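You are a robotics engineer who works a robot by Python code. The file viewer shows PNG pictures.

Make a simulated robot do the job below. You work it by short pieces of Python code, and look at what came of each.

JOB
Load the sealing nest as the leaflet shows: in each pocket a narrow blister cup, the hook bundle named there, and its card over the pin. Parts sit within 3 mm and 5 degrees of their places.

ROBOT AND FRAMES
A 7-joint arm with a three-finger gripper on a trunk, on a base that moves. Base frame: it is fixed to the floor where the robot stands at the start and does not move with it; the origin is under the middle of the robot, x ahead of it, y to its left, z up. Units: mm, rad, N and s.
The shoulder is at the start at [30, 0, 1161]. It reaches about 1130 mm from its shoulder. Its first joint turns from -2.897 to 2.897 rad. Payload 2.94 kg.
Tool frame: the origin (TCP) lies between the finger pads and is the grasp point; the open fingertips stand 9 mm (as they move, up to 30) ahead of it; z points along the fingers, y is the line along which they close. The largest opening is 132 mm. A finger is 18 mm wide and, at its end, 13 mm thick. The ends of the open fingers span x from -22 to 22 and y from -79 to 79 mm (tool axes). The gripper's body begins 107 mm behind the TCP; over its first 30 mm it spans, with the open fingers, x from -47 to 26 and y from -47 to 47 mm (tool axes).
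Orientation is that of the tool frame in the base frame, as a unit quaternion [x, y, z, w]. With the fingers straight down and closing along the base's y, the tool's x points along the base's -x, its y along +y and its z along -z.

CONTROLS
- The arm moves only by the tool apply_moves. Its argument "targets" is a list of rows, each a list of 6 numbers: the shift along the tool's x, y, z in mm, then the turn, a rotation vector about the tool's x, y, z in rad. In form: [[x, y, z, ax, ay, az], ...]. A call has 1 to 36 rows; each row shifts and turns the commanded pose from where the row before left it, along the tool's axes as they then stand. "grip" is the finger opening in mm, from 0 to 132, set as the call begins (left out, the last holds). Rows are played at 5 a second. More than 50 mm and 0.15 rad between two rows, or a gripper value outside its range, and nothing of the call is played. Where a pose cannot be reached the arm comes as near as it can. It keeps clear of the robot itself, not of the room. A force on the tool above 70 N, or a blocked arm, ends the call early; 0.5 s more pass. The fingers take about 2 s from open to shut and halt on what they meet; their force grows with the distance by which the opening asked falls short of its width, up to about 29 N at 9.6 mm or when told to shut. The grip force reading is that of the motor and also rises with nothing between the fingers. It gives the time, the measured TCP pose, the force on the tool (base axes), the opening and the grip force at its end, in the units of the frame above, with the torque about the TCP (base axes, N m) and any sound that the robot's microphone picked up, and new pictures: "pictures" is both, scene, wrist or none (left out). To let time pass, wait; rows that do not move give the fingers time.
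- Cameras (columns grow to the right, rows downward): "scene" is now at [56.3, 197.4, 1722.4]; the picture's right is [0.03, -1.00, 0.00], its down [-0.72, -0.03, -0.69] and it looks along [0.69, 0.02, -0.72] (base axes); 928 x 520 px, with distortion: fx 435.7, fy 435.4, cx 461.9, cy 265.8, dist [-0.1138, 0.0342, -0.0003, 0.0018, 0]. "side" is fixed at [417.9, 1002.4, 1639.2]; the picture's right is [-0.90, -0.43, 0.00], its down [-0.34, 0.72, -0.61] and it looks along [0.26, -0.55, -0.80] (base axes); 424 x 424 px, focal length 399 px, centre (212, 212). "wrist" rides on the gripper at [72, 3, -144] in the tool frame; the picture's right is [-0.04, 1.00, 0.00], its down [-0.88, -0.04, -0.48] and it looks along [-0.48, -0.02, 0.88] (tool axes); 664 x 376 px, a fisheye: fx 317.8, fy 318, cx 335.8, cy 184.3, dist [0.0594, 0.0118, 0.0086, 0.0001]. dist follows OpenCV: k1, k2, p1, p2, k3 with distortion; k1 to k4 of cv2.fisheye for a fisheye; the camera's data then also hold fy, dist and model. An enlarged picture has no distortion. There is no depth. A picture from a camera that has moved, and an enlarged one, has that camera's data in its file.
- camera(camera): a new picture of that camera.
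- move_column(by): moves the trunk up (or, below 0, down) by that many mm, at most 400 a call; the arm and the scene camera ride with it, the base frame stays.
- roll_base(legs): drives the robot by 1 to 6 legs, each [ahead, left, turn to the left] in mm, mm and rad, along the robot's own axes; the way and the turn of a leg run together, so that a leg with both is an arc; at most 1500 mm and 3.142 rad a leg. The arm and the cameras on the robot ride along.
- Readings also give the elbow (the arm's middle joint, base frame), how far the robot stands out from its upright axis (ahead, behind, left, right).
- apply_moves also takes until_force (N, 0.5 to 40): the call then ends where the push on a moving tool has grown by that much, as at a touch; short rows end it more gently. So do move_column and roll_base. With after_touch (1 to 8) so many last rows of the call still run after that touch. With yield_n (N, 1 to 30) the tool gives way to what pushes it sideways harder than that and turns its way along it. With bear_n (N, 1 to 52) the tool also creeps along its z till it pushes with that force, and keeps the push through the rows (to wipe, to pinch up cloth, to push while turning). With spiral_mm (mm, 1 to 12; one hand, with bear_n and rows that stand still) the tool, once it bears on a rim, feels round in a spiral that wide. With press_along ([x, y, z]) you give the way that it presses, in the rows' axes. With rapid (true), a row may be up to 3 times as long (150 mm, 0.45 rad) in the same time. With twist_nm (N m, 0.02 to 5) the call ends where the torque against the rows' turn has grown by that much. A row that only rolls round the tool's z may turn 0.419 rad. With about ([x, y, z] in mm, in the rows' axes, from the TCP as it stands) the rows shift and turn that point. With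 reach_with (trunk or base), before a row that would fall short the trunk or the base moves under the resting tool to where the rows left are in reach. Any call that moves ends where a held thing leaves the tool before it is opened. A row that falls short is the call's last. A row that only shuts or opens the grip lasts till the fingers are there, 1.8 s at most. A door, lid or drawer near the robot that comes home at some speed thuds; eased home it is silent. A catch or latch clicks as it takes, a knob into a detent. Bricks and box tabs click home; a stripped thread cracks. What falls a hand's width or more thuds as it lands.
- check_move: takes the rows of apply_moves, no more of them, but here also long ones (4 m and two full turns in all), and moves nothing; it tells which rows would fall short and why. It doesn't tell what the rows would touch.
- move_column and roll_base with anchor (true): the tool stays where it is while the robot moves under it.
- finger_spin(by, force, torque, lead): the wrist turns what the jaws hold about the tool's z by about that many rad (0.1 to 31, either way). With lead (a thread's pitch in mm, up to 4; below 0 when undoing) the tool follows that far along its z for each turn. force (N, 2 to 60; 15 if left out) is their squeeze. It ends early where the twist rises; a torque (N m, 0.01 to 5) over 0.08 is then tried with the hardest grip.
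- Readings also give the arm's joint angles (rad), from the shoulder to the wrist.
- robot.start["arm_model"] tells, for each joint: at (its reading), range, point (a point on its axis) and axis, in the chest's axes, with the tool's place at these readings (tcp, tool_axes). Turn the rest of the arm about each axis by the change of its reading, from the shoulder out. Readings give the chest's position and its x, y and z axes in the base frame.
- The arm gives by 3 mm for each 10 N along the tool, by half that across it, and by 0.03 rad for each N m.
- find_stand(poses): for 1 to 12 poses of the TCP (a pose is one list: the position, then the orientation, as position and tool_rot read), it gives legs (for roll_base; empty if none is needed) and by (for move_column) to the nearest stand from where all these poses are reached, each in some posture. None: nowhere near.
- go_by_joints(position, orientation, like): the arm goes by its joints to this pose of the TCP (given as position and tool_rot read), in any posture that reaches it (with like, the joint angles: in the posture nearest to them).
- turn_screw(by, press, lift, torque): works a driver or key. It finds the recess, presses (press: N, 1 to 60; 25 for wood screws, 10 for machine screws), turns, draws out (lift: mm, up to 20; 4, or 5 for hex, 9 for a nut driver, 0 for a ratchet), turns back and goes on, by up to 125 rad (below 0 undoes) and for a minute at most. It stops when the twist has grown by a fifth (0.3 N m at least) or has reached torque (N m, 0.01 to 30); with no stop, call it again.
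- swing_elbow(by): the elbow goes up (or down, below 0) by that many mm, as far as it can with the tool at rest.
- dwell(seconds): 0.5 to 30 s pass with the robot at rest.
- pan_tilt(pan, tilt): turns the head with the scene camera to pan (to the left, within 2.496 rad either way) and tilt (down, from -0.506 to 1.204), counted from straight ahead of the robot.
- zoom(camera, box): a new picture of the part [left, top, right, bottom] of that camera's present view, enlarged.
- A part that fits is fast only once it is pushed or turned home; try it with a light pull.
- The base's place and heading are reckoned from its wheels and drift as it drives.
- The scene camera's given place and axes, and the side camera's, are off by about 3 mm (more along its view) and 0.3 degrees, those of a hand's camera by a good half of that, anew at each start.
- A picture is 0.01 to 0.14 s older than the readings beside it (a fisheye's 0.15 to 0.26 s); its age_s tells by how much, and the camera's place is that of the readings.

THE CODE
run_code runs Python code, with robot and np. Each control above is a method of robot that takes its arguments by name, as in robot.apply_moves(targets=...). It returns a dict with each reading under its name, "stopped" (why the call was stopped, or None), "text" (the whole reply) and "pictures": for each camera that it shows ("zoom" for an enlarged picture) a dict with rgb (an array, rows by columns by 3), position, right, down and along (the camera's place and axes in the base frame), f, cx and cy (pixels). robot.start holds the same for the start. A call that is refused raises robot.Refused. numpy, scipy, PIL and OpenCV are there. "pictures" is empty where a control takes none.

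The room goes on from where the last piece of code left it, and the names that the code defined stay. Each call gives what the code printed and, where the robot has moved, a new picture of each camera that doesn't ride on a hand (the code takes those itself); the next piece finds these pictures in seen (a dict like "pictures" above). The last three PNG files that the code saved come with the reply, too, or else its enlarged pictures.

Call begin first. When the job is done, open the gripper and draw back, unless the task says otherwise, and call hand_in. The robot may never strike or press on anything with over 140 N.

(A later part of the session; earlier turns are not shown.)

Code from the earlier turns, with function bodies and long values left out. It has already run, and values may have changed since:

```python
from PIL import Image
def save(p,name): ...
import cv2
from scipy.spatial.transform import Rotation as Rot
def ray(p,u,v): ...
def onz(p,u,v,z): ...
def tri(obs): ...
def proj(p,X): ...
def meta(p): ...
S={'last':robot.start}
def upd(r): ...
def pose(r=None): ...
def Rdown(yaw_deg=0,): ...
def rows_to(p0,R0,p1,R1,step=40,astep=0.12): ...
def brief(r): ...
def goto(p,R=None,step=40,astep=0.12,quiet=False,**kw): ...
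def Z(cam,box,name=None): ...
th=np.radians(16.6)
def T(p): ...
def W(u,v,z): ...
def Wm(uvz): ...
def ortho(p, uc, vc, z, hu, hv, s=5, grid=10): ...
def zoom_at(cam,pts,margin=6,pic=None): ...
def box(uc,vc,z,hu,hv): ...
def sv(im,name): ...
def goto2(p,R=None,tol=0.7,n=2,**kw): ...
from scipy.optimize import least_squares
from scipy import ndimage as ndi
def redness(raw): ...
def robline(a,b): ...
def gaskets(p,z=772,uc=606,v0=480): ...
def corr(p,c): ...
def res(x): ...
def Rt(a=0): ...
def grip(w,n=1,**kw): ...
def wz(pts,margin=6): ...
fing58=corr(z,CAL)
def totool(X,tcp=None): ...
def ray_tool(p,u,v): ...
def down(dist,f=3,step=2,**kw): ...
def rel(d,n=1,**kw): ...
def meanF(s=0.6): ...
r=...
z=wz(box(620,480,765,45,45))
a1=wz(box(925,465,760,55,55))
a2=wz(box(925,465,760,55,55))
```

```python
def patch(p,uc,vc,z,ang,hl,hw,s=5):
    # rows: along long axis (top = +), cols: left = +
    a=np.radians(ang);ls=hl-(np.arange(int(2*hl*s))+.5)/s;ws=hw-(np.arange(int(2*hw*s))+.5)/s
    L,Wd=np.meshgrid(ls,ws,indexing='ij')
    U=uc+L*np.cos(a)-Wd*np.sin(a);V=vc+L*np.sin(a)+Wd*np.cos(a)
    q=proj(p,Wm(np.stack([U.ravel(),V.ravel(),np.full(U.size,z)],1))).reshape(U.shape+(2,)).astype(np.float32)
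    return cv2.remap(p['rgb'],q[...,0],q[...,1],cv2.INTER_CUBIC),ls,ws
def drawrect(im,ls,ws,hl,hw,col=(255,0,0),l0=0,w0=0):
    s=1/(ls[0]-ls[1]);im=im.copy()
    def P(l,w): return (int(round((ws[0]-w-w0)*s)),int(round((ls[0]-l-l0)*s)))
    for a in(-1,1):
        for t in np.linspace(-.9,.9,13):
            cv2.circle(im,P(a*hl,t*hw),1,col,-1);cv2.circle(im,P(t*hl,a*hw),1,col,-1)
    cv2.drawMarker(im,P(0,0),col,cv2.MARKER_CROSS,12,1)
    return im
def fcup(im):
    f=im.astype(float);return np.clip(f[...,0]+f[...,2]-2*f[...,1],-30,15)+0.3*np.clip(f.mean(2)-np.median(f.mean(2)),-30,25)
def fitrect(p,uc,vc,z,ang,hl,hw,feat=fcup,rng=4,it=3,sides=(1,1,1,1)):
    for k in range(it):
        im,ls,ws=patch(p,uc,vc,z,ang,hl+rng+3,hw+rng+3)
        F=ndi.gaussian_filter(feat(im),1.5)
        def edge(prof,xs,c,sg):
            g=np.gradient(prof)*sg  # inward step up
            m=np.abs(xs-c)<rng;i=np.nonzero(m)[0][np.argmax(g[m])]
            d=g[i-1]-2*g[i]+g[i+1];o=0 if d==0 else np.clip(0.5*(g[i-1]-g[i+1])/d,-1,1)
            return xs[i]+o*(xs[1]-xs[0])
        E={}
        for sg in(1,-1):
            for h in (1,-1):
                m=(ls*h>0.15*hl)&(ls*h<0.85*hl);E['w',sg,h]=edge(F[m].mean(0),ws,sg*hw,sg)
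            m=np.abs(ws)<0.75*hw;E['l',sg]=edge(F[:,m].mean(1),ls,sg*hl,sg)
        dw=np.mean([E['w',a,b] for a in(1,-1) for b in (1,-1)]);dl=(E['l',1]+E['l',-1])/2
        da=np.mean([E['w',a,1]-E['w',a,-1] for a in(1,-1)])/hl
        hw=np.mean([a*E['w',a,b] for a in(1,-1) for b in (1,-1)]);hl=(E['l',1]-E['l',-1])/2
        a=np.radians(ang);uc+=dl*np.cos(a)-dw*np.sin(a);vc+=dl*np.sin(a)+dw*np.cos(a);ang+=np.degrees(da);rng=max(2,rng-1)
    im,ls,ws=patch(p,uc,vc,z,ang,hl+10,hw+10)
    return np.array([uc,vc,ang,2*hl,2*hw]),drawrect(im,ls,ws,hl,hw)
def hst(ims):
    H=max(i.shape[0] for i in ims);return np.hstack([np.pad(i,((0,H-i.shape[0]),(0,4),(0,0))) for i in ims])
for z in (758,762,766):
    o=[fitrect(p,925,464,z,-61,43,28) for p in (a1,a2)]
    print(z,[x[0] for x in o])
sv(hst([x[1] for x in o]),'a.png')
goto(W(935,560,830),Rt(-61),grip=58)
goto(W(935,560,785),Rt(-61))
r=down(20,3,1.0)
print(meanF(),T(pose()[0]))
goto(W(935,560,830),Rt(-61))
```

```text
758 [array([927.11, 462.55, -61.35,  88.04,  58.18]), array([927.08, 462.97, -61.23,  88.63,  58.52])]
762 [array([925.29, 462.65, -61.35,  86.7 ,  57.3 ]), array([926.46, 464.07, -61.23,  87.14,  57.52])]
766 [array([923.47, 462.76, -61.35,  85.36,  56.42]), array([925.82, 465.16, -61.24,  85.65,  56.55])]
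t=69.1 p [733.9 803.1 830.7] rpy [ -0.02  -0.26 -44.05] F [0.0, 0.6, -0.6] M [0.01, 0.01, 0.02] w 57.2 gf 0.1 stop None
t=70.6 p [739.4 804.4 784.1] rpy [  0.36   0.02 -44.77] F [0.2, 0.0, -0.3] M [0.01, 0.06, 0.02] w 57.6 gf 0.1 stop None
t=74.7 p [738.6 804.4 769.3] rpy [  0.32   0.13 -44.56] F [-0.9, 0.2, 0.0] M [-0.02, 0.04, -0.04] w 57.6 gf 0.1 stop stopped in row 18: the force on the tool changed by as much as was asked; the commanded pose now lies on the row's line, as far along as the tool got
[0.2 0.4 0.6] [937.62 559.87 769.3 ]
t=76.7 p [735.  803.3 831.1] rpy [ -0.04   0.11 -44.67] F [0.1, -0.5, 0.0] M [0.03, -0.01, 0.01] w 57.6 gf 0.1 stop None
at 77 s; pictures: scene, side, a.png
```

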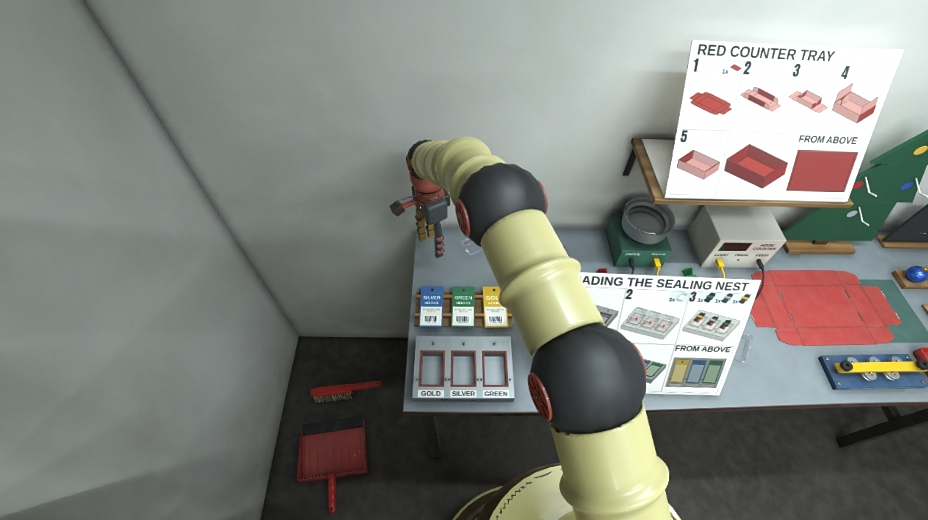

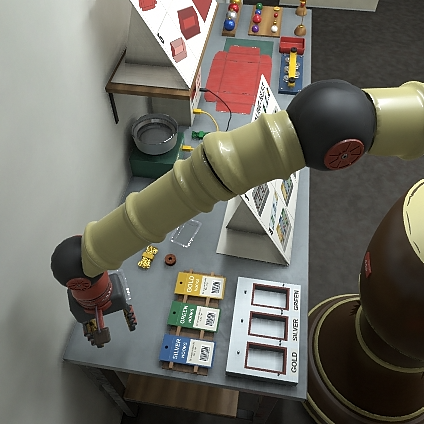

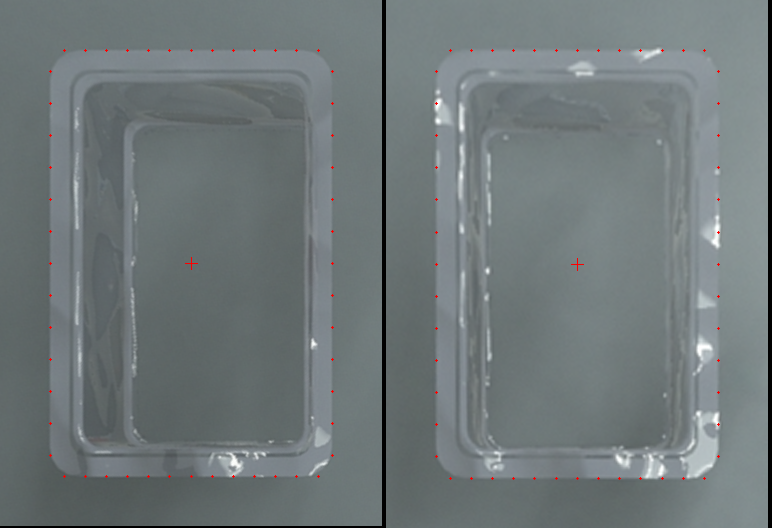

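```python
def along(uc,vc,ang,l,w=0):
    a=np.radians(ang);return uc+l*np.cos(a)-w*np.sin(a),vc+l*np.sin(a)+w*np.cos(a)
cA=(926.4,463.3,-61.3)
u,v=along(*cA,4)
goto(W(u,v,830),Rt(cA[2]),grip=49)
goto2(W(u,v,799),Rt(cA[2]))
r=down(14,2.5,0.7)
print(meanF(),T(pose()[0]))
z=wz(box(926,463,760,45,45));save(z,'a.png')
rel([0,0,8]);brief(S['last'])
```

```text
t=78.2 p [758.2 707.2 830.6] rpy [ -0.15   0.06 -44.67] F [0.0, 0.1, -1.0] M [0.04, -0.02, 0.0] w 48.7 gf 0.0 stop None
t=79.6 p [758.1 705.7 799.6] rpy [  0.     0.   -44.67] F [0.0, -0.4, -0.2] M [-0.01, -0.02, 0.0] w 48.7 gf 0.1 stop None
t=83.7 p [758.7 705.8 789.2] rpy [  0.11   0.04 -44.67] F [-0.6, 0.2, 0.4] M [0.01, -0.01, -0.01] w 48.7 gf 0.1 stop stopped in row 18: the force on the tool changed by as much as was asked; the commanded pose now lies on the row's line, as far along as the tool got
[ 0.2 -0.5  1. ] [928.81 459.6  789.3 ]
t=85.0 p [757.7 705.7 798.1] rpy [  0.     0.   -44.67] F [0.5, -0.2, -0.5] M [0.0, 0.01, 0.02] w 48.7 gf 0.1 stop None
at 85 s; pictures: scene, side, a.png
```

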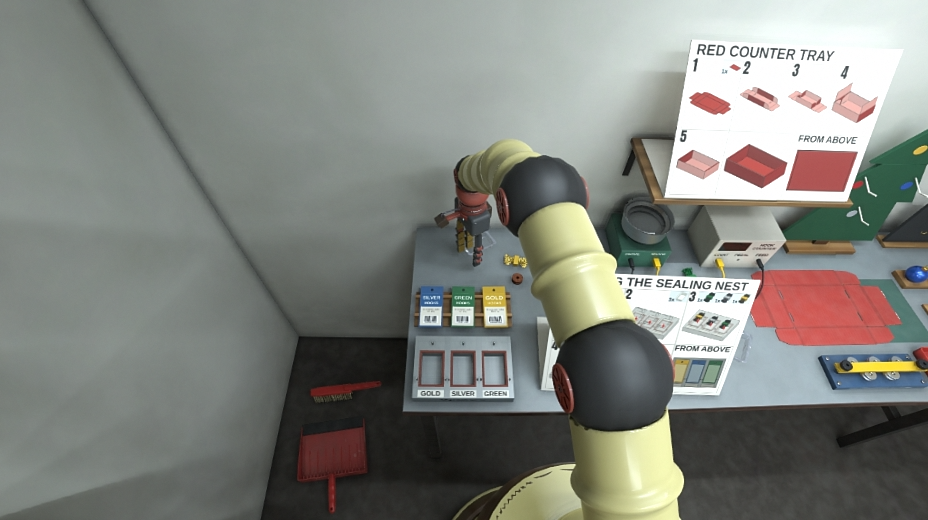

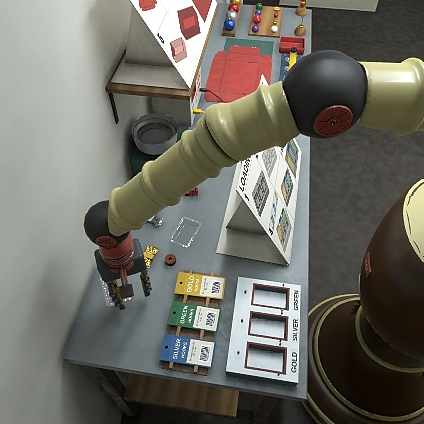

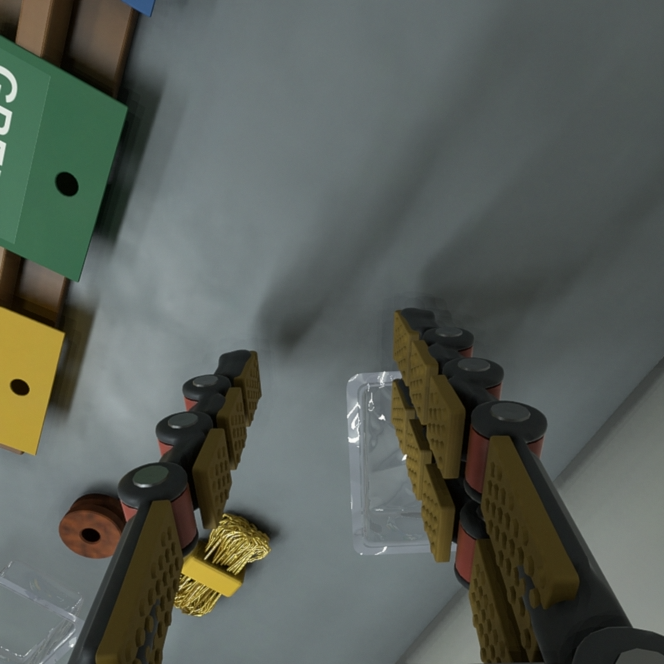

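```python
import os
print(sorted(os.listdir('.')))
print(meta(z))
for px in [(347,374),(353,554),(400,371),(430,553)]: print(T(onz(z,*px,759)))
goto(W(925,465,860),Rt(-61))
upd(robot.dwell(seconds=0.5))
grip(110)
a3=wz(box(945,455,760,75,75));save(a3,'a.png')
sv(ortho(a3,945,455,759,90,90,4)[0],'b.png')
```

```text
['.link', '.mark', '.new', '.shown', 'a.png', 'b.png', 'c.png', 'now.json', 'pics', 'printed.txt', 'w.png']
{'position': array([706.53, 757.36, 930.83]), 'right': array([0.73, 0.69, 0.  ]), 'down': array([ 0.6 , -0.64,  0.48]), 'along': array([ 0.33, -0.35, -0.88]), 'f': 505.3, 'cx': 323.6, 'cy': 424.7, 'age_s': 0.196, 'tcp': (array([758.8, 705.8, 789.3]), Rotation.from_matrix(array([[-0.71,  0.7 ,  0.  ],
                            [ 0.7 ,  0.71,  0.  ],
                            [ 0.  ,  0.  , -1.  ]])))}
[934.84 462.62 759.  ]
[978.58 386.06 759.  ]
[951.68 472.37 759.  ]
[1009.46  402.09  759.  ]
t=85.8 p [753.2 709.7 858. ] rpy [  0.11   0.04 -44.67] F [-0.1, -0.2, -0.2] M [0.02, 0.02, 0.01] w 48.7 gf 0.0 stop None
t=87.8 p [753.3 709.9 858.2] rpy [  0.07  -0.47 -44.31] F [-1.0, 0.1, 0.3] M [-0.01, 0.03, 0.02] w 109.9 gf 0.0 stop None
at 88 s; pictures: scene, side, a.png, b.png
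```

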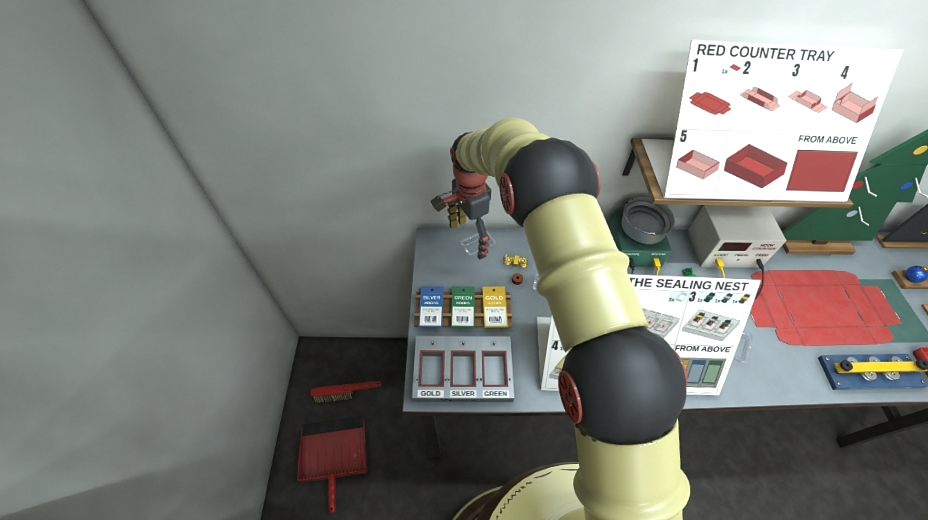

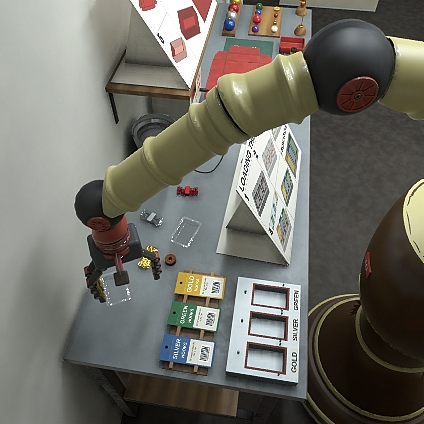

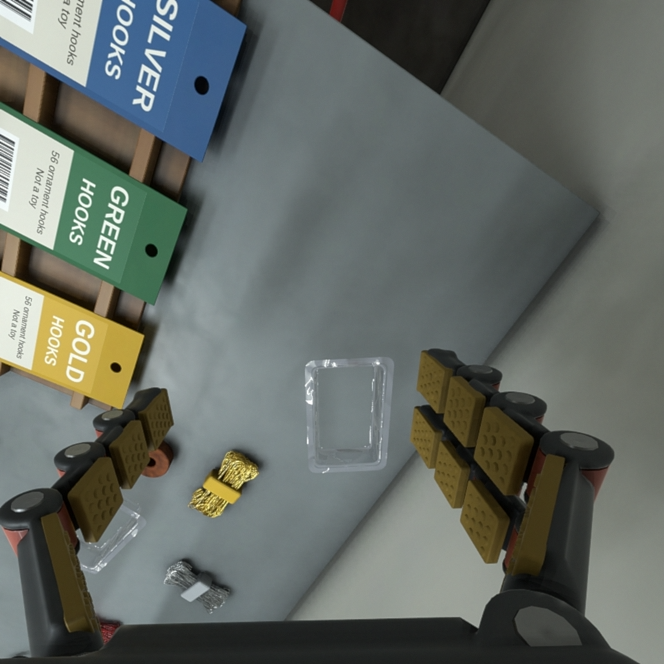

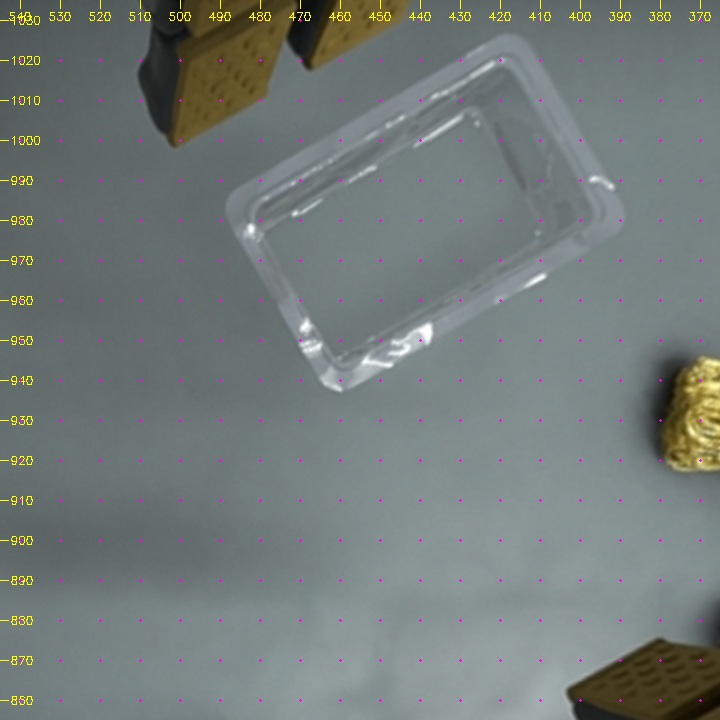

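```python
fs=sorted(os.listdir('pics'));print(fs[-30:])
```

```text
['105_zoom.json', '105_zoom.png', '108_wrist.json', '108_wrist.png', '109_zoom.json', '109_zoom.png', '110_scene.json', '110_scene.png', '110_side.json', '110_side.png', '116_scene.json', '116_scene.png', '116_side.json', '116_side.png', '122_wrist.json', '122_wrist.png', '123_zoom.json', '123_zoom.png', '125_scene.json', '125_scene.png', '125_side.json', '125_side.png', '129_wrist.json', '129_wrist.png', '130_zoom.json', '130_zoom.png', '131_scene.json', '131_scene.png', '131_side.json', '131_side.png']
at 88 s; pictures: none, as the robot has not moved
```

```python
ims=[np.array(Image.open('pics/%s_scene.png'%n).convert('RGB').crop((420,200,540,300)).resize((480,400),Image.BICUBIC)) for n in ('110','116','125','131')]
sv(np.vstack([hst(ims[:2]),hst(ims[2:])]),'a.png')
```

```text
at 88 s; pictures: a.png
```

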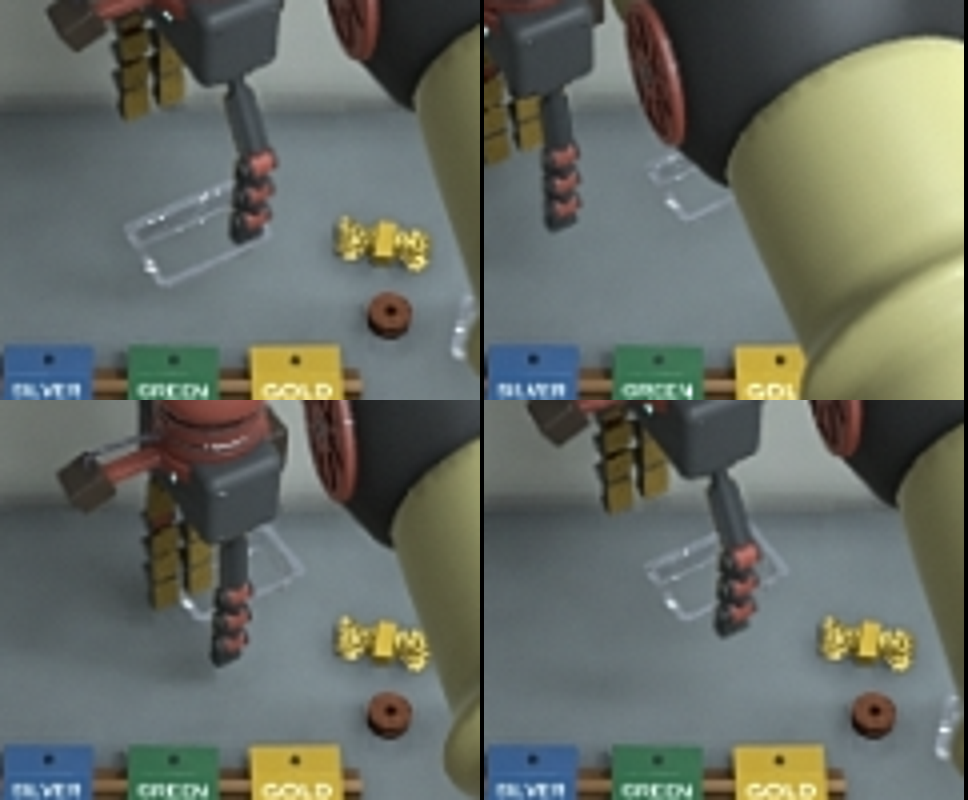

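```python
sc=seen['scene']
print('wall at floor',T(onz(sc,310,337,-8)),T(onz(sc,395,338,-8)))
print('table back',T(onz(a1,50,613,739)),T(onz(a1,600,597,739)),T(onz(a3,598,212,739)),T(onz(a3,290,615,739)))
print('left wall',T(onz(sc,299,337,-8)),T(onz(sc,265,510,-8)))
c,im=fitrect(a3,982,439,759,-61,43.5,28.7);print(c);sv(im,'b.png')
pp=T(pose()[0])
z=zoom_at('side',[[pp[0]+a,pp[1]+b,pp[2]+c_] for a in (-90,130) for b in (-60,60) for c_ in (-35,350)]);save(z,'a.png')
```

```text
wall at floor [1063.18 1153.19   -8.  ] [1063.34  775.52   -8.  ]
table back [1049.32  338.98  739.  ] [1050.68  564.07  739.  ] [1049.24  613.63  739.  ] [1054.45  209.34  739.  ]
left wall [1062.31 1202.98   -8.  ] [ 368.1  1194.77   -8.  ]
[981.84 438.67 -59.76  87.6   57.96]
at 88 s; pictures: b.png, a.png
```

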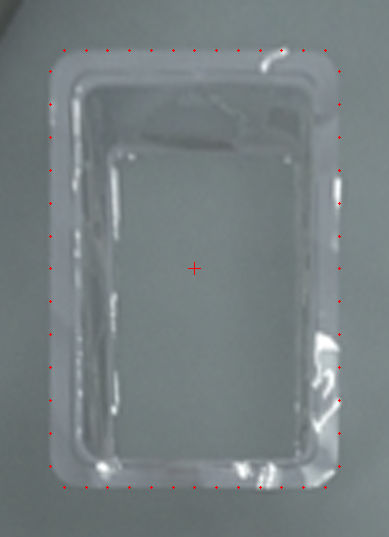

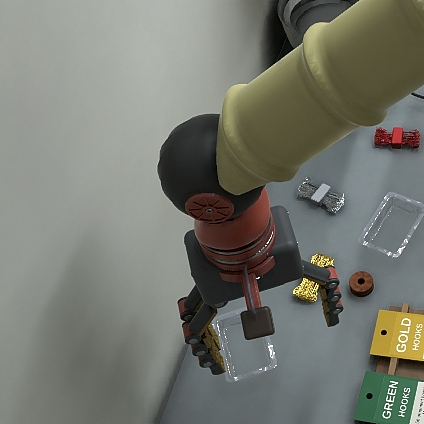

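```python
cA=c[:3].copy()
u,v=along(*cA,3)
grip(74)
goto2(W(u,v,815),Rt(cA[2]),until_force=6)
upd(robot.dwell(seconds=0.5))
a4=wz(box(cA[0],cA[1],759,40,40))
c,im=fitrect(a4,cA[0],cA[1],759,cA[2],43.5,28.7);print(c);sv(im,'b.png');save(a4,'a.png')
```

```text
t=88.8 p [753.5 709.8 858.2] rpy [ -0.19  -0.45 -44.2 ] F [0.0, -0.5, 0.5] M [-0.01, 0.02, 0.01] w 74.1 gf 0.0 stop None
t=93.6 p [815.8 698.3 814.6] rpy [ -0.09  -0.4  -43.28] F [0.0, 0.2, 0.1] M [0.01, -0.03, -0.02] w 74.1 gf 0.1 stop None
[982.12 437.59 -59.88  87.89  57.95]
at 94 s; pictures: scene, side, b.png, a.png
```

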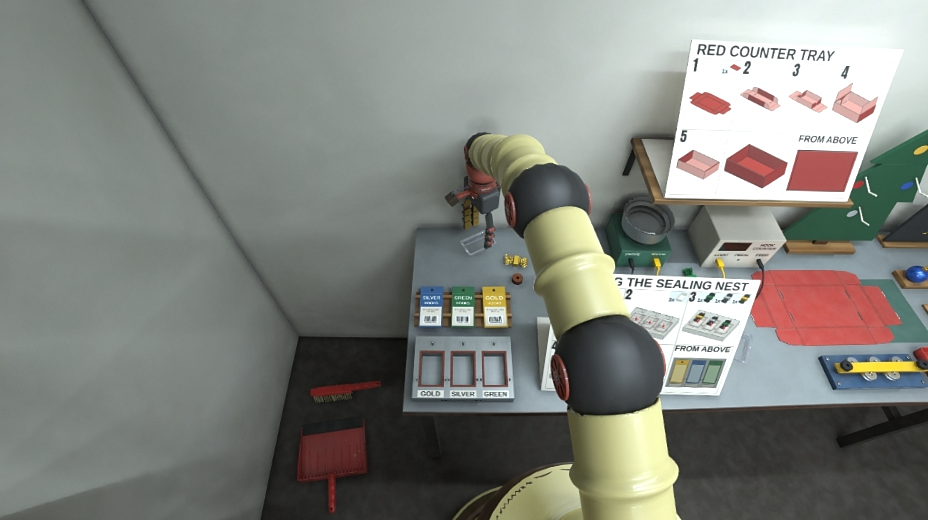

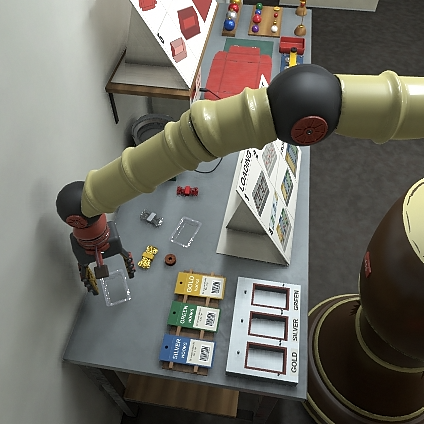

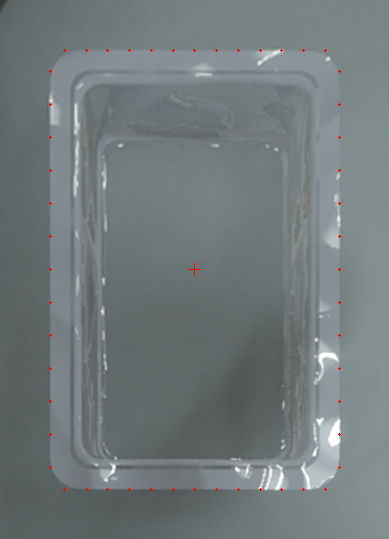

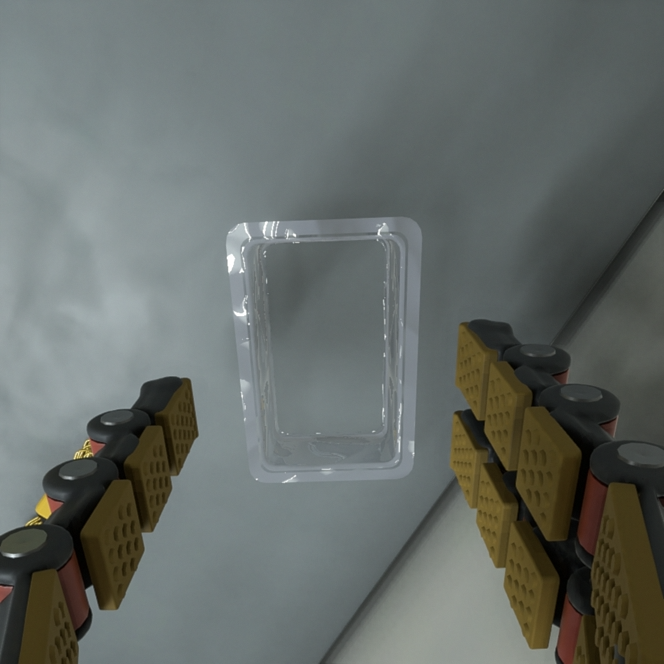

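```python
cA=c[:3].copy()
u,v=along(*cA,3)
goto2(W(u,v,784.3),Rt(cA[2]),until_force=5,step=8)
r=grip(62,2)
r=grip(54.5,4)
a5=wz(box(cA[0],cA[1],759,40,40));save(a5,'a.png')
c,im=fitrect(a5,cA[0],cA[1],759,cA[2],43.5,28.7);print(c)
r=rel([0,0,25],3);brief(r)
upd(robot.dwell(seconds=0.5))
zf=759+pose()[0][2]-a5['tcp'][0][2]
a6=wz(box(cA[0],cA[1],zf,40,40));save(a6,'b.png')
```

```text
t=96.5 p [818.7 697.9 783.8] rpy [  0.     0.   -43.33] F [0.0, -0.4, -0.4] M [-0.01, -0.01, -0.01] w 74.1 gf 0.0 stop None
t=97.5 p [818.6 697.6 784. ] rpy [ -0.15   0.06 -43.33] F [0.5, 0.2, 0.3] M [0.0, -0.02, -0.02] w 62.1 gf 0.1 stop None
t=98.8 p [818.8 697.6 784.2] rpy [  0.4   -0.09 -43.28] F [0.0, -0.4, 1.5] M [0.03, 0.01, 0.0] w 55.8 gf 4.1 stop None
[980.7  437.25 -59.92  87.94  55.68]
t=100.0 p [819.5 696.9 807.7] rpy [  0.34  -0.23 -43.28] F [-0.2, -0.1, 0.0] M [0.0, 0.01, -0.02] w 55.8 gf 3.9 stop None
at 100 s; pictures: scene, side, a.png, b.png
```

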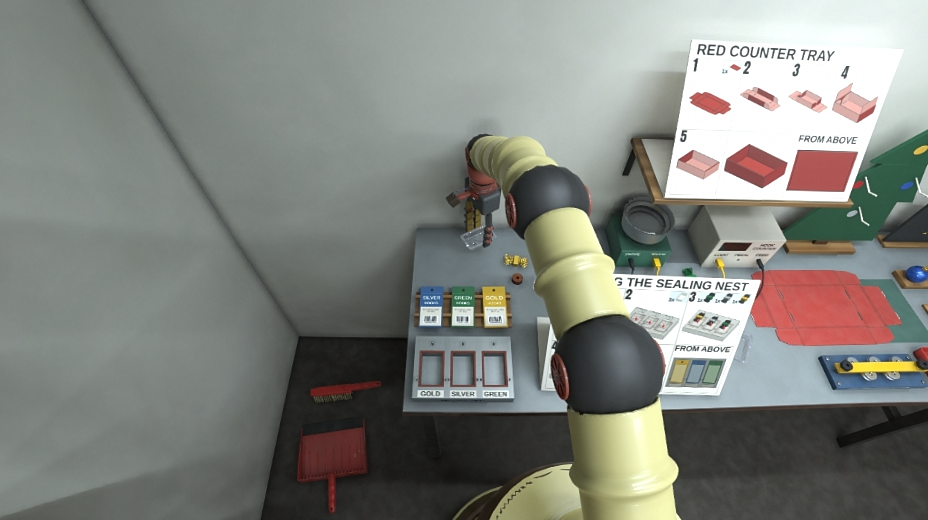

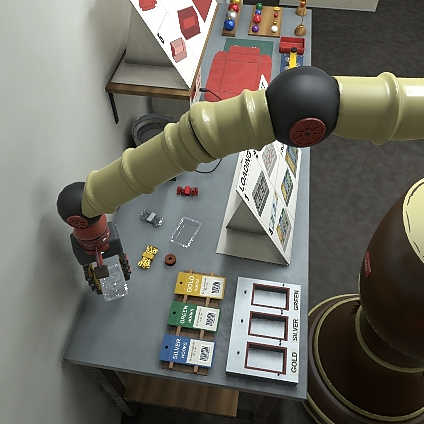

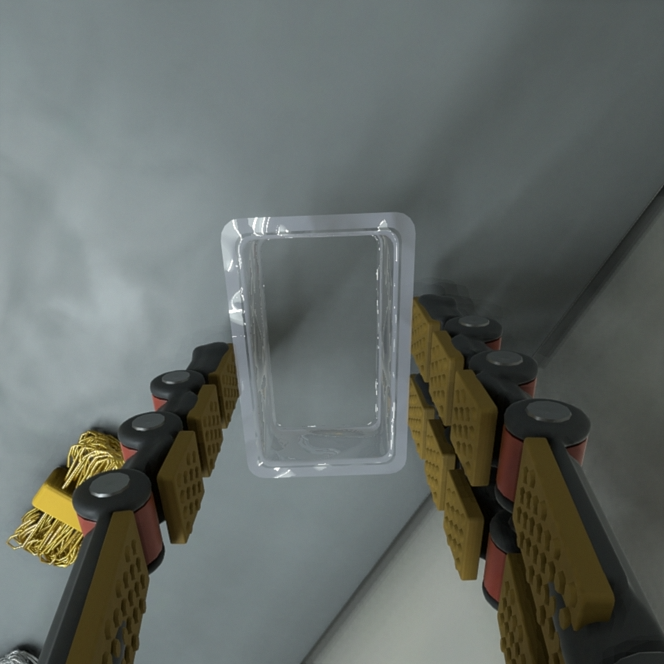

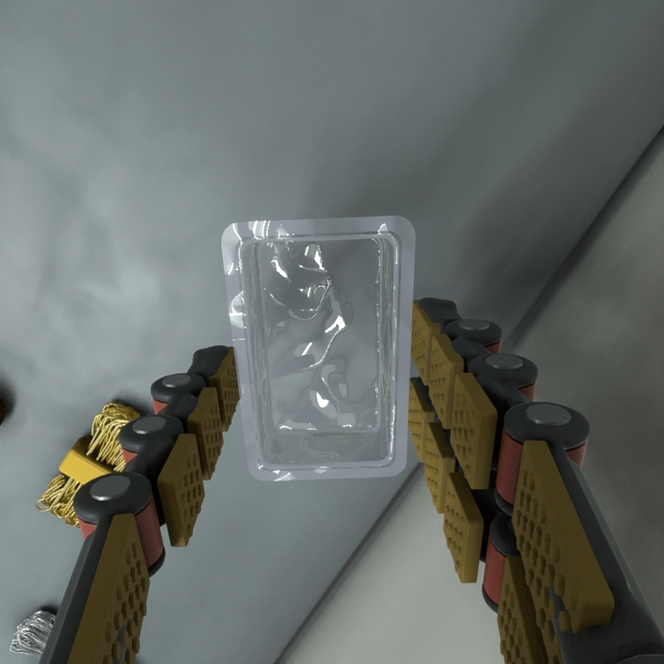

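```python
def canon(p):
    t,R=p['tcp'];M=Rt(0)*R.inv();q=dict(p)
    q['position']=M.apply(p['position']-t)
    for k in('right','down','along'): q[k]=M.apply(p[k])
    return q
def tpose():
    p,R=pose();e=(Rot.from_euler('z',-th)*R*Rot.from_quat([0,1,0,0]).inv()).as_euler('xyz',degrees=True);return T(p),e
def nestfit(p,z=766.6):
    g=gaskets(p,z=z,uc=NEST[0],v0=NEST[1]);A=[];B=[]
    for (k,a,b),X in g.items():
        A.append([a*43.5,k*72+b*28.5]);B.append(X[:2])
    A=np.array(A);B=np.array(B)
    if len(A)==0: return None
    d=B-A-NEST[:2];m=np.linalg.norm(d-np.median(d,0),axis=1)<1.8
    f=least_squares(lambda x:(A[m]@np.array([[np.cos(x[2]),np.sin(x[2])],[-np.sin(x[2]),np.cos(x[2])]])+x[:2]-B[m]).ravel(),[NEST[0],NEST[1],0])
    return np.array([f.x[0],f.x[1],np.degrees(f.x[2]),m.sum(),np.std(f.fun)])
NEST=np.array([608.3,479.6,0.0])
hc,im=fitrect(canon(a6),-3,0,-25,0,43.8,28.7,rng=3);print('held',hc)
goto(W(960,440,860),Rt(-60),step=25)
goto(W(611,551.6,860),Rt(0),step=25)
goto2(W(608.3-hc[0],551.6-hc[1],818),Rt(0),step=15)
upd(robot.dwell(seconds=0.5))
z=wz(box(608,530,770,50,75));save(z,'a.png')
print(tpose(),nestfit(z))
hc,im=fitrect(canon(z),-3,0,-25,0,43.8,28.7,rng=3);print('held',hc)
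sv(hst([im,ortho(z,608,530,766.6,60,80,5)[0]]),'b.png')
```

```text
held [-3.97 -1.54  0.19 88.13 55.85]
t=101.5 p [792.8 696.2 860.7] rpy [  0.     0.   -43.28] F [0.9, 0.6, -0.2] M [0.0, 0.03, 0.02] w 55.8 gf 4.0 stop None
t=105.0 p [428.3 705.6 861.4] rpy [ 0.34 -0.05 16.32] F [-0.2, 0.4, 0.0] M [0.02, 0.03, 0.0] w 55.8 gf 3.4 stop None
t=107.5 p [427.1 705.8 819. ] rpy [ 0.05  0.34 16.91] F [0.6, -0.3, -0.3] M [0.0, 0.02, 0.04] w 55.8 gf 3.9 stop None
numpy/_core/_methods.py:222: RuntimeWarning: Degrees of freedom <= 0 for slice
  ret = _var(a, axis=axis, dtype=dtype, out=out, ddof=ddof,
numpy/_core/_methods.py:180: RuntimeWarning: invalid value encountered in divide
  arrmean = um.true_divide(arrmean, div, out=arrmean,
numpy/_core/_methods.py:214: RuntimeWarning: invalid value encountered in scalar divide
  ret = ret.dtype.type(ret / rcount)
(array([610.94, 554.37, 819.  ]), array([0.05, 0.34, 0.2 ])) [608.3 479.6   0.    0.    nan]
held [-4.79 -1.61 -1.18 87.31 54.63]
at 108 s; pictures: scene, side, a.png, b.png
```

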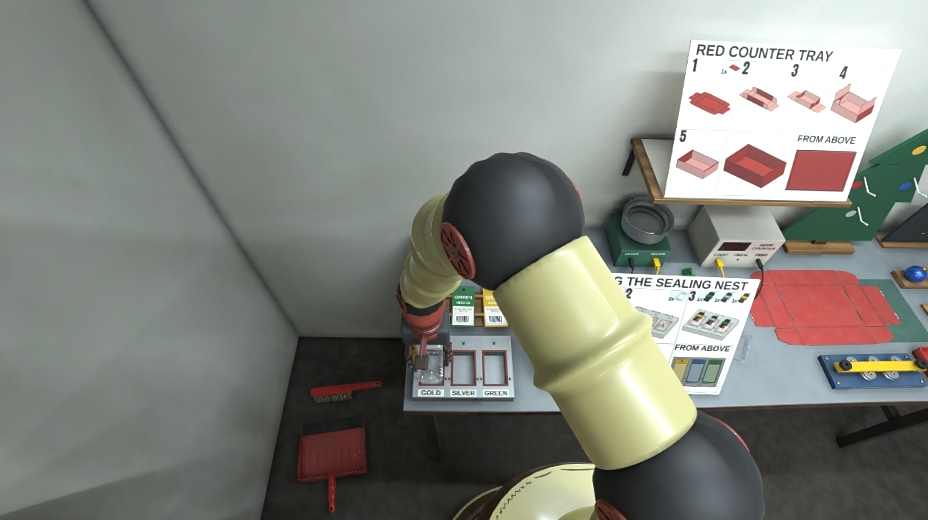

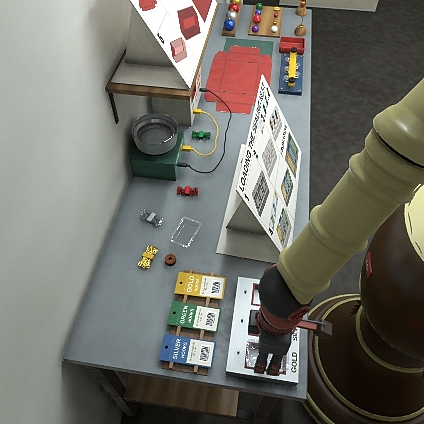

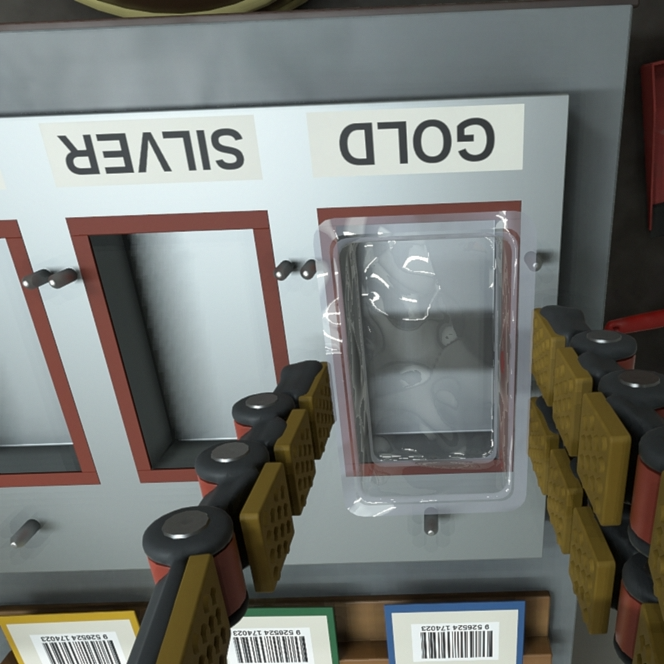

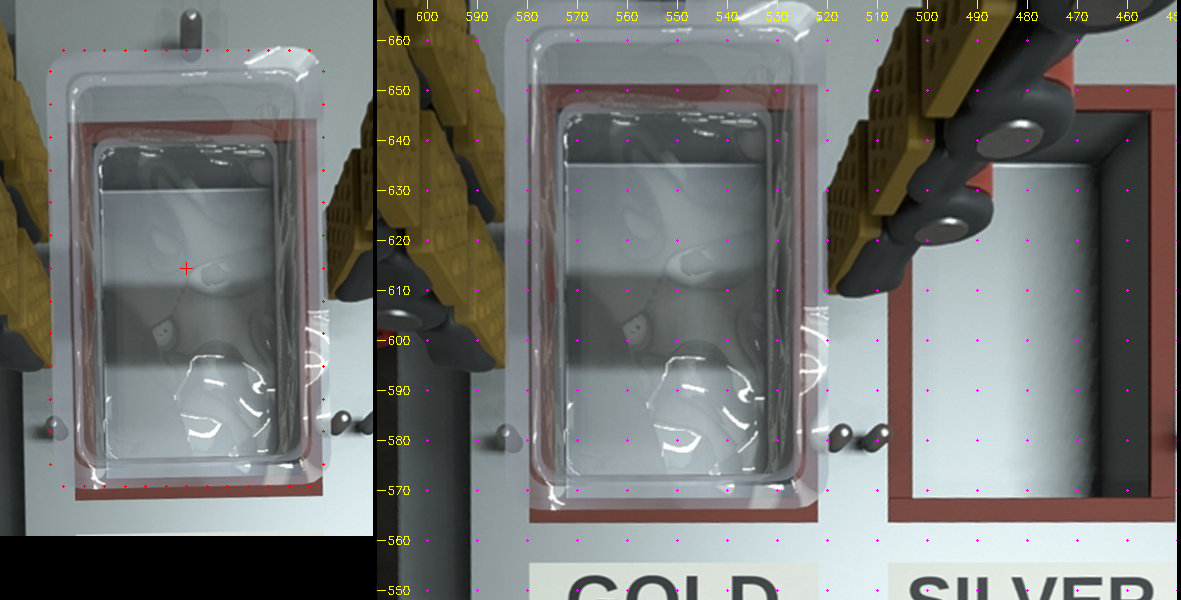

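```python
from scipy.optimize import minimize
def nestfit(p,z=766.6,c0=None,rng=4):
    c0=NEST if c0 is None else c0
    s=5;im,ls,ws=patch(p,c0[0],c0[1],z,c0[2],62,118,s)
    f=im.astype(float);red=np.clip(redness(im),0,0.5)*(np.abs(f[...,1]-f[...,2])<0.35*np.abs(f[...,0]-f[...,1])+8)
    red=ndi.gaussian_filter(red,1.5)
    P=[];N=[]
    for k in(-1,0,1):
        for sg in(1,-1):
            for t in np.linspace(-27,27,40): P.append([sg*43.7,k*72+t]);N.append([sg,0])
            for t in np.linspace(-42,42,60): P.append([t,k*72+sg*28.7]);N.append([0,sg])
    P=np.array(P);N=np.array(N)
    def samp(Q): return ndi.map_coordinates(red,[(ls[0]-Q[:,0])*s,(ws[0]-Q[:,1])*s],order=1,mode='nearest')
    def sc_(x):
        a=np.radians(x[2]);M=np.array([[np.cos(a),np.sin(a)],[-np.sin(a),np.cos(a)]])
        return -np.sum(samp((P-.5*N)@M+x[:2])-samp((P+.5*N)@M+x[:2]))
    g=[(sc_(np.array([a,b,c_])),a,b,c_) for a in np.arange(-rng,rng+.1,.7) for b in np.arange(-rng,rng+.1,.7) for c_ in (-.6,0,.6)]
    b=min(g);o=minimize(sc_,b[1:],method='Nelder-Mead',options=dict(initial_simplex=np.array(b[1:])+np.r_[np.zeros((1,3)),np.eye(3)*.3]))
    uu,vv=along(c0[0],c0[1],c0[2],o.x[0],o.x[1])
    return np.array([uu,vv,c0[2]+o.x[2],-o.fun])
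def pocket(nf,k): return np.array(along(nf[0],nf[1],nf[2],0,72*k))
def held_xy(h,zt=-25):
    p,R=pose();X=p+(R*Rt(0).inv()).apply(W(h[0],h[1],zt));return T(X)
nf=nestfit(z);print(nf,pocket(nf,1))
HC=np.array([-3.97,-1.54,0.19])
def align(k,h,zt,tol=0.5,n=3):
    for i in range(n+1):
        upd(robot.dwell(seconds=0.5))
        z=wz(box(NEST[0],NEST[1]+72*k*0.6,770,48,70));nf=nestfit(z)
        e=pocket(nf,k)-held_xy(h,zt)[:2];ea=nf[2]-(tpose()[1][2]+h[2])
        print('nest',nf,'err',e,'ang %.2f'%ea,tpose())
        if (np.abs(e).max()<tol and abs(ea)<0.6) or i==n: break
        R=pose()[1];d=R.inv().apply(W(e[0],e[1],0));rv=R.inv().apply([0,0,np.radians(ea if abs(ea)>0.3 else 0)])
        upd(robot.apply_moves(targets=[[float(x) for x in np.r_[d,rv]]]))
    return z
z=align(1,HC,-25)
r=down(30,3,1.5)
print(meanF(),tpose())
z=wz(box(608,530,770,50,75));save(z,'a.png');nf=nestfit(z);print(nf,pocket(nf,1)-held_xy(HC)[:2])
```

```text
[607.2  479.1    0.   103.95] [607.2 551.1]
nest [607.4  479.1    0.   108.67] err [ 0.73 -1.57] ang -0.39 (array([610.79, 554.2 , 819.3 ]), array([0.05, 0.34, 0.2 ]))
nest [608.72 479.75   0.07 111.84] err [0.3  0.45] ang 0.15 (array([612.25, 552.83, 819.2 ]), array([-0.02, -0.11, -0.27]))
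t=113.6 p [429.8 704.6 798. ] rpy [-0.02 -0.11 16.33] F [0.3, -0.1, 0.4] M [0.02, 0.03, 0.01] w 55.8 gf 3.3 stop stopped in row 17: the force on the tool changed by as much as was asked; the commanded pose now lies on the row's line, as far along as the tool got
[0.4 0.2 0.6] (array([613.18, 552.45, 798.2 ]), array([-0.02, -0.11, -0.27]))
[606.54 479.51   0.22  87.27] [-3.   0.6]
at 114 s; pictures: scene, side, a.png
```

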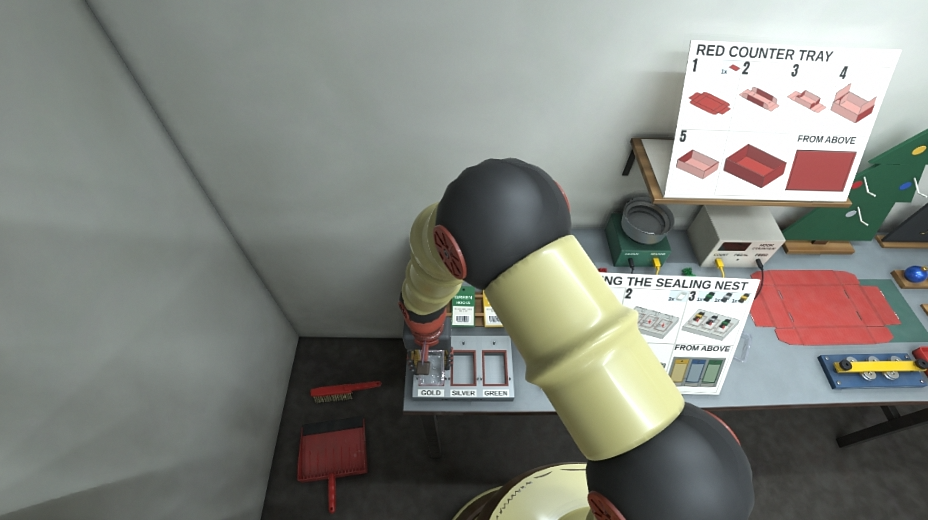

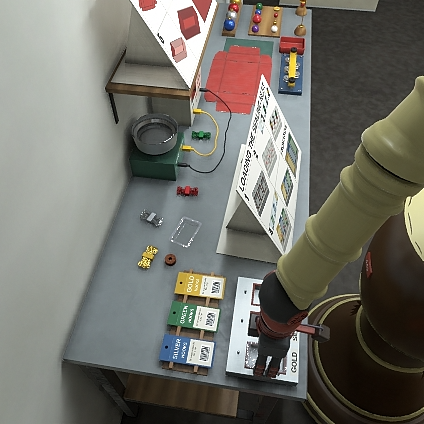

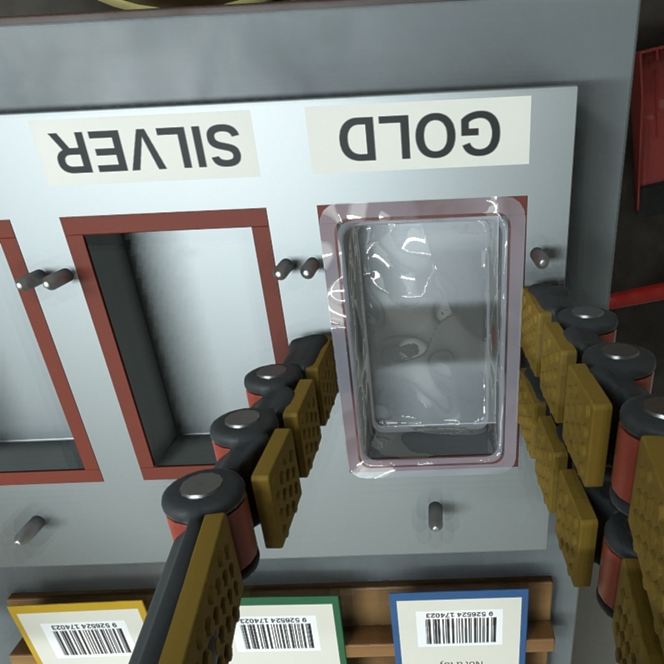

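```python
zin=z
rel([0,0,0.8])
grip(62,3)
rel([0,0,50],3)
grip(100)
upd(robot.dwell(seconds=0.5))
z=wz(box(608,530,770,50,75));save(z,'a.png');nf=nestfit(z);print(nf)
sv(hst([ortho(zin,608,552,766.6,55,40,6)[0],ortho(z,608,552,766.6,55,40,6)[0],patch(canon(zin),0,0,-25,0,55,40,6)[0]]),'b.png')
```

```text
t=115.7 p [429.7 704.4 798.5] rpy [-0.02 -0.11 16.33] F [-0.2, 0.1, 0.0] M [0.03, -0.02, -0.03] w 62.7 gf 0.1 stop None
t=118.0 p [429.8 704.1 848.6] rpy [ 0.02  0.11 16.21] F [0.3, 0.0, -0.4] M [0.0, 0.0, 0.0] w 100.3 gf 0.0 stop None
[608.   479.3    0.   111.04]
at 119 s; pictures: scene, side, a.png, b.png
```

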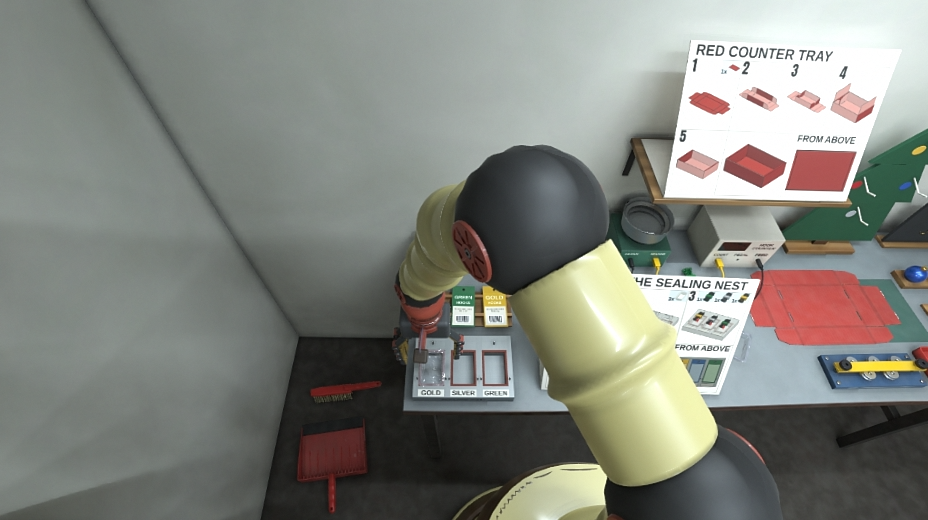

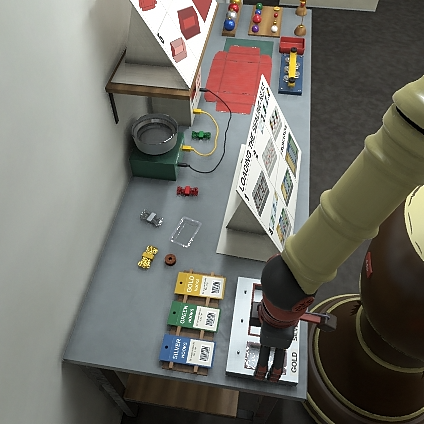

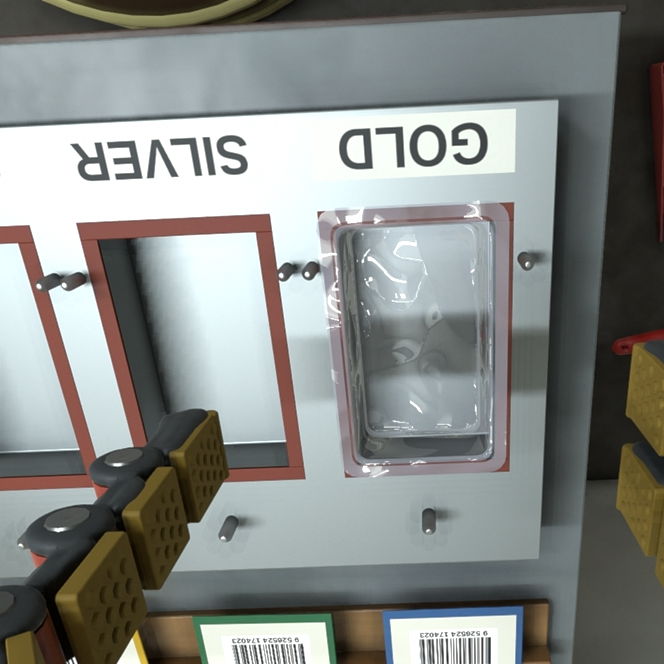

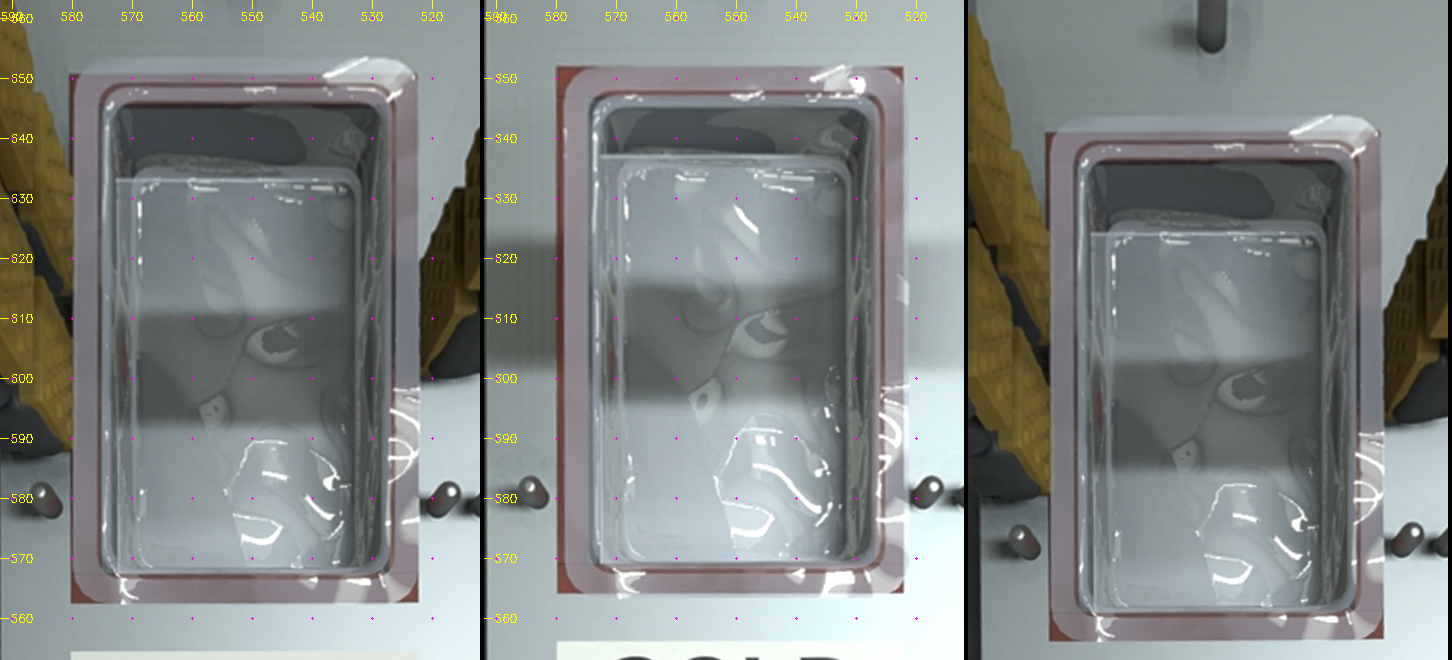

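```python
ims=[]
for p in (a5,a6,zin):
    im,ls,ws=patch(canon(p),0,0,-25,0,58,42,5);ims.append(drawrect(im,ls,ws,43.9,28.8,l0=-3.97,w0=-1.54));q=canon(p);print(T(q['position']),q['along'],p['tcp'][0])
sv(hst(ims),'b.png')
goto(W(800,470,900),Rt(0))
goto(W(860,420,900),Rt(-90))
upd(robot.dwell(seconds=0.5))
b1=wz(box(850,255,755,55,55));save(b1,'a.png')
sv(ortho(b1,870,255,759,110,120,4)[0],'c.png')
```

```text
[-72.72   0.34 142.33] [ 0.47  0.12 -0.88] [818.8 697.6 784.2]
[-72.84  -0.01 143.22] [ 0.47  0.12 -0.88] [819.5 696.9 807.9]
[-76.41  -0.23 142.38] [ 0.46  0.12 -0.88] [429.8 704.6 798.2]
t=120.8 p [633.  678.4 897.5] rpy [ 0.02  0.11 16.21] F [-0.5, 0.2, -0.2] M [0.0, -0.01, -0.01] w 100.3 gf 0.2 stop None
t=124.8 p [702.2 649.5 902.1] rpy [ -0.02  -0.16 -73.01] F [0.3, -0.1, 0.3] M [0.01, 0.02, 0.01] w 100.3 gf 0.3 stop None
at 125 s; pictures: scene, side, b.png, a.png, c.png
```

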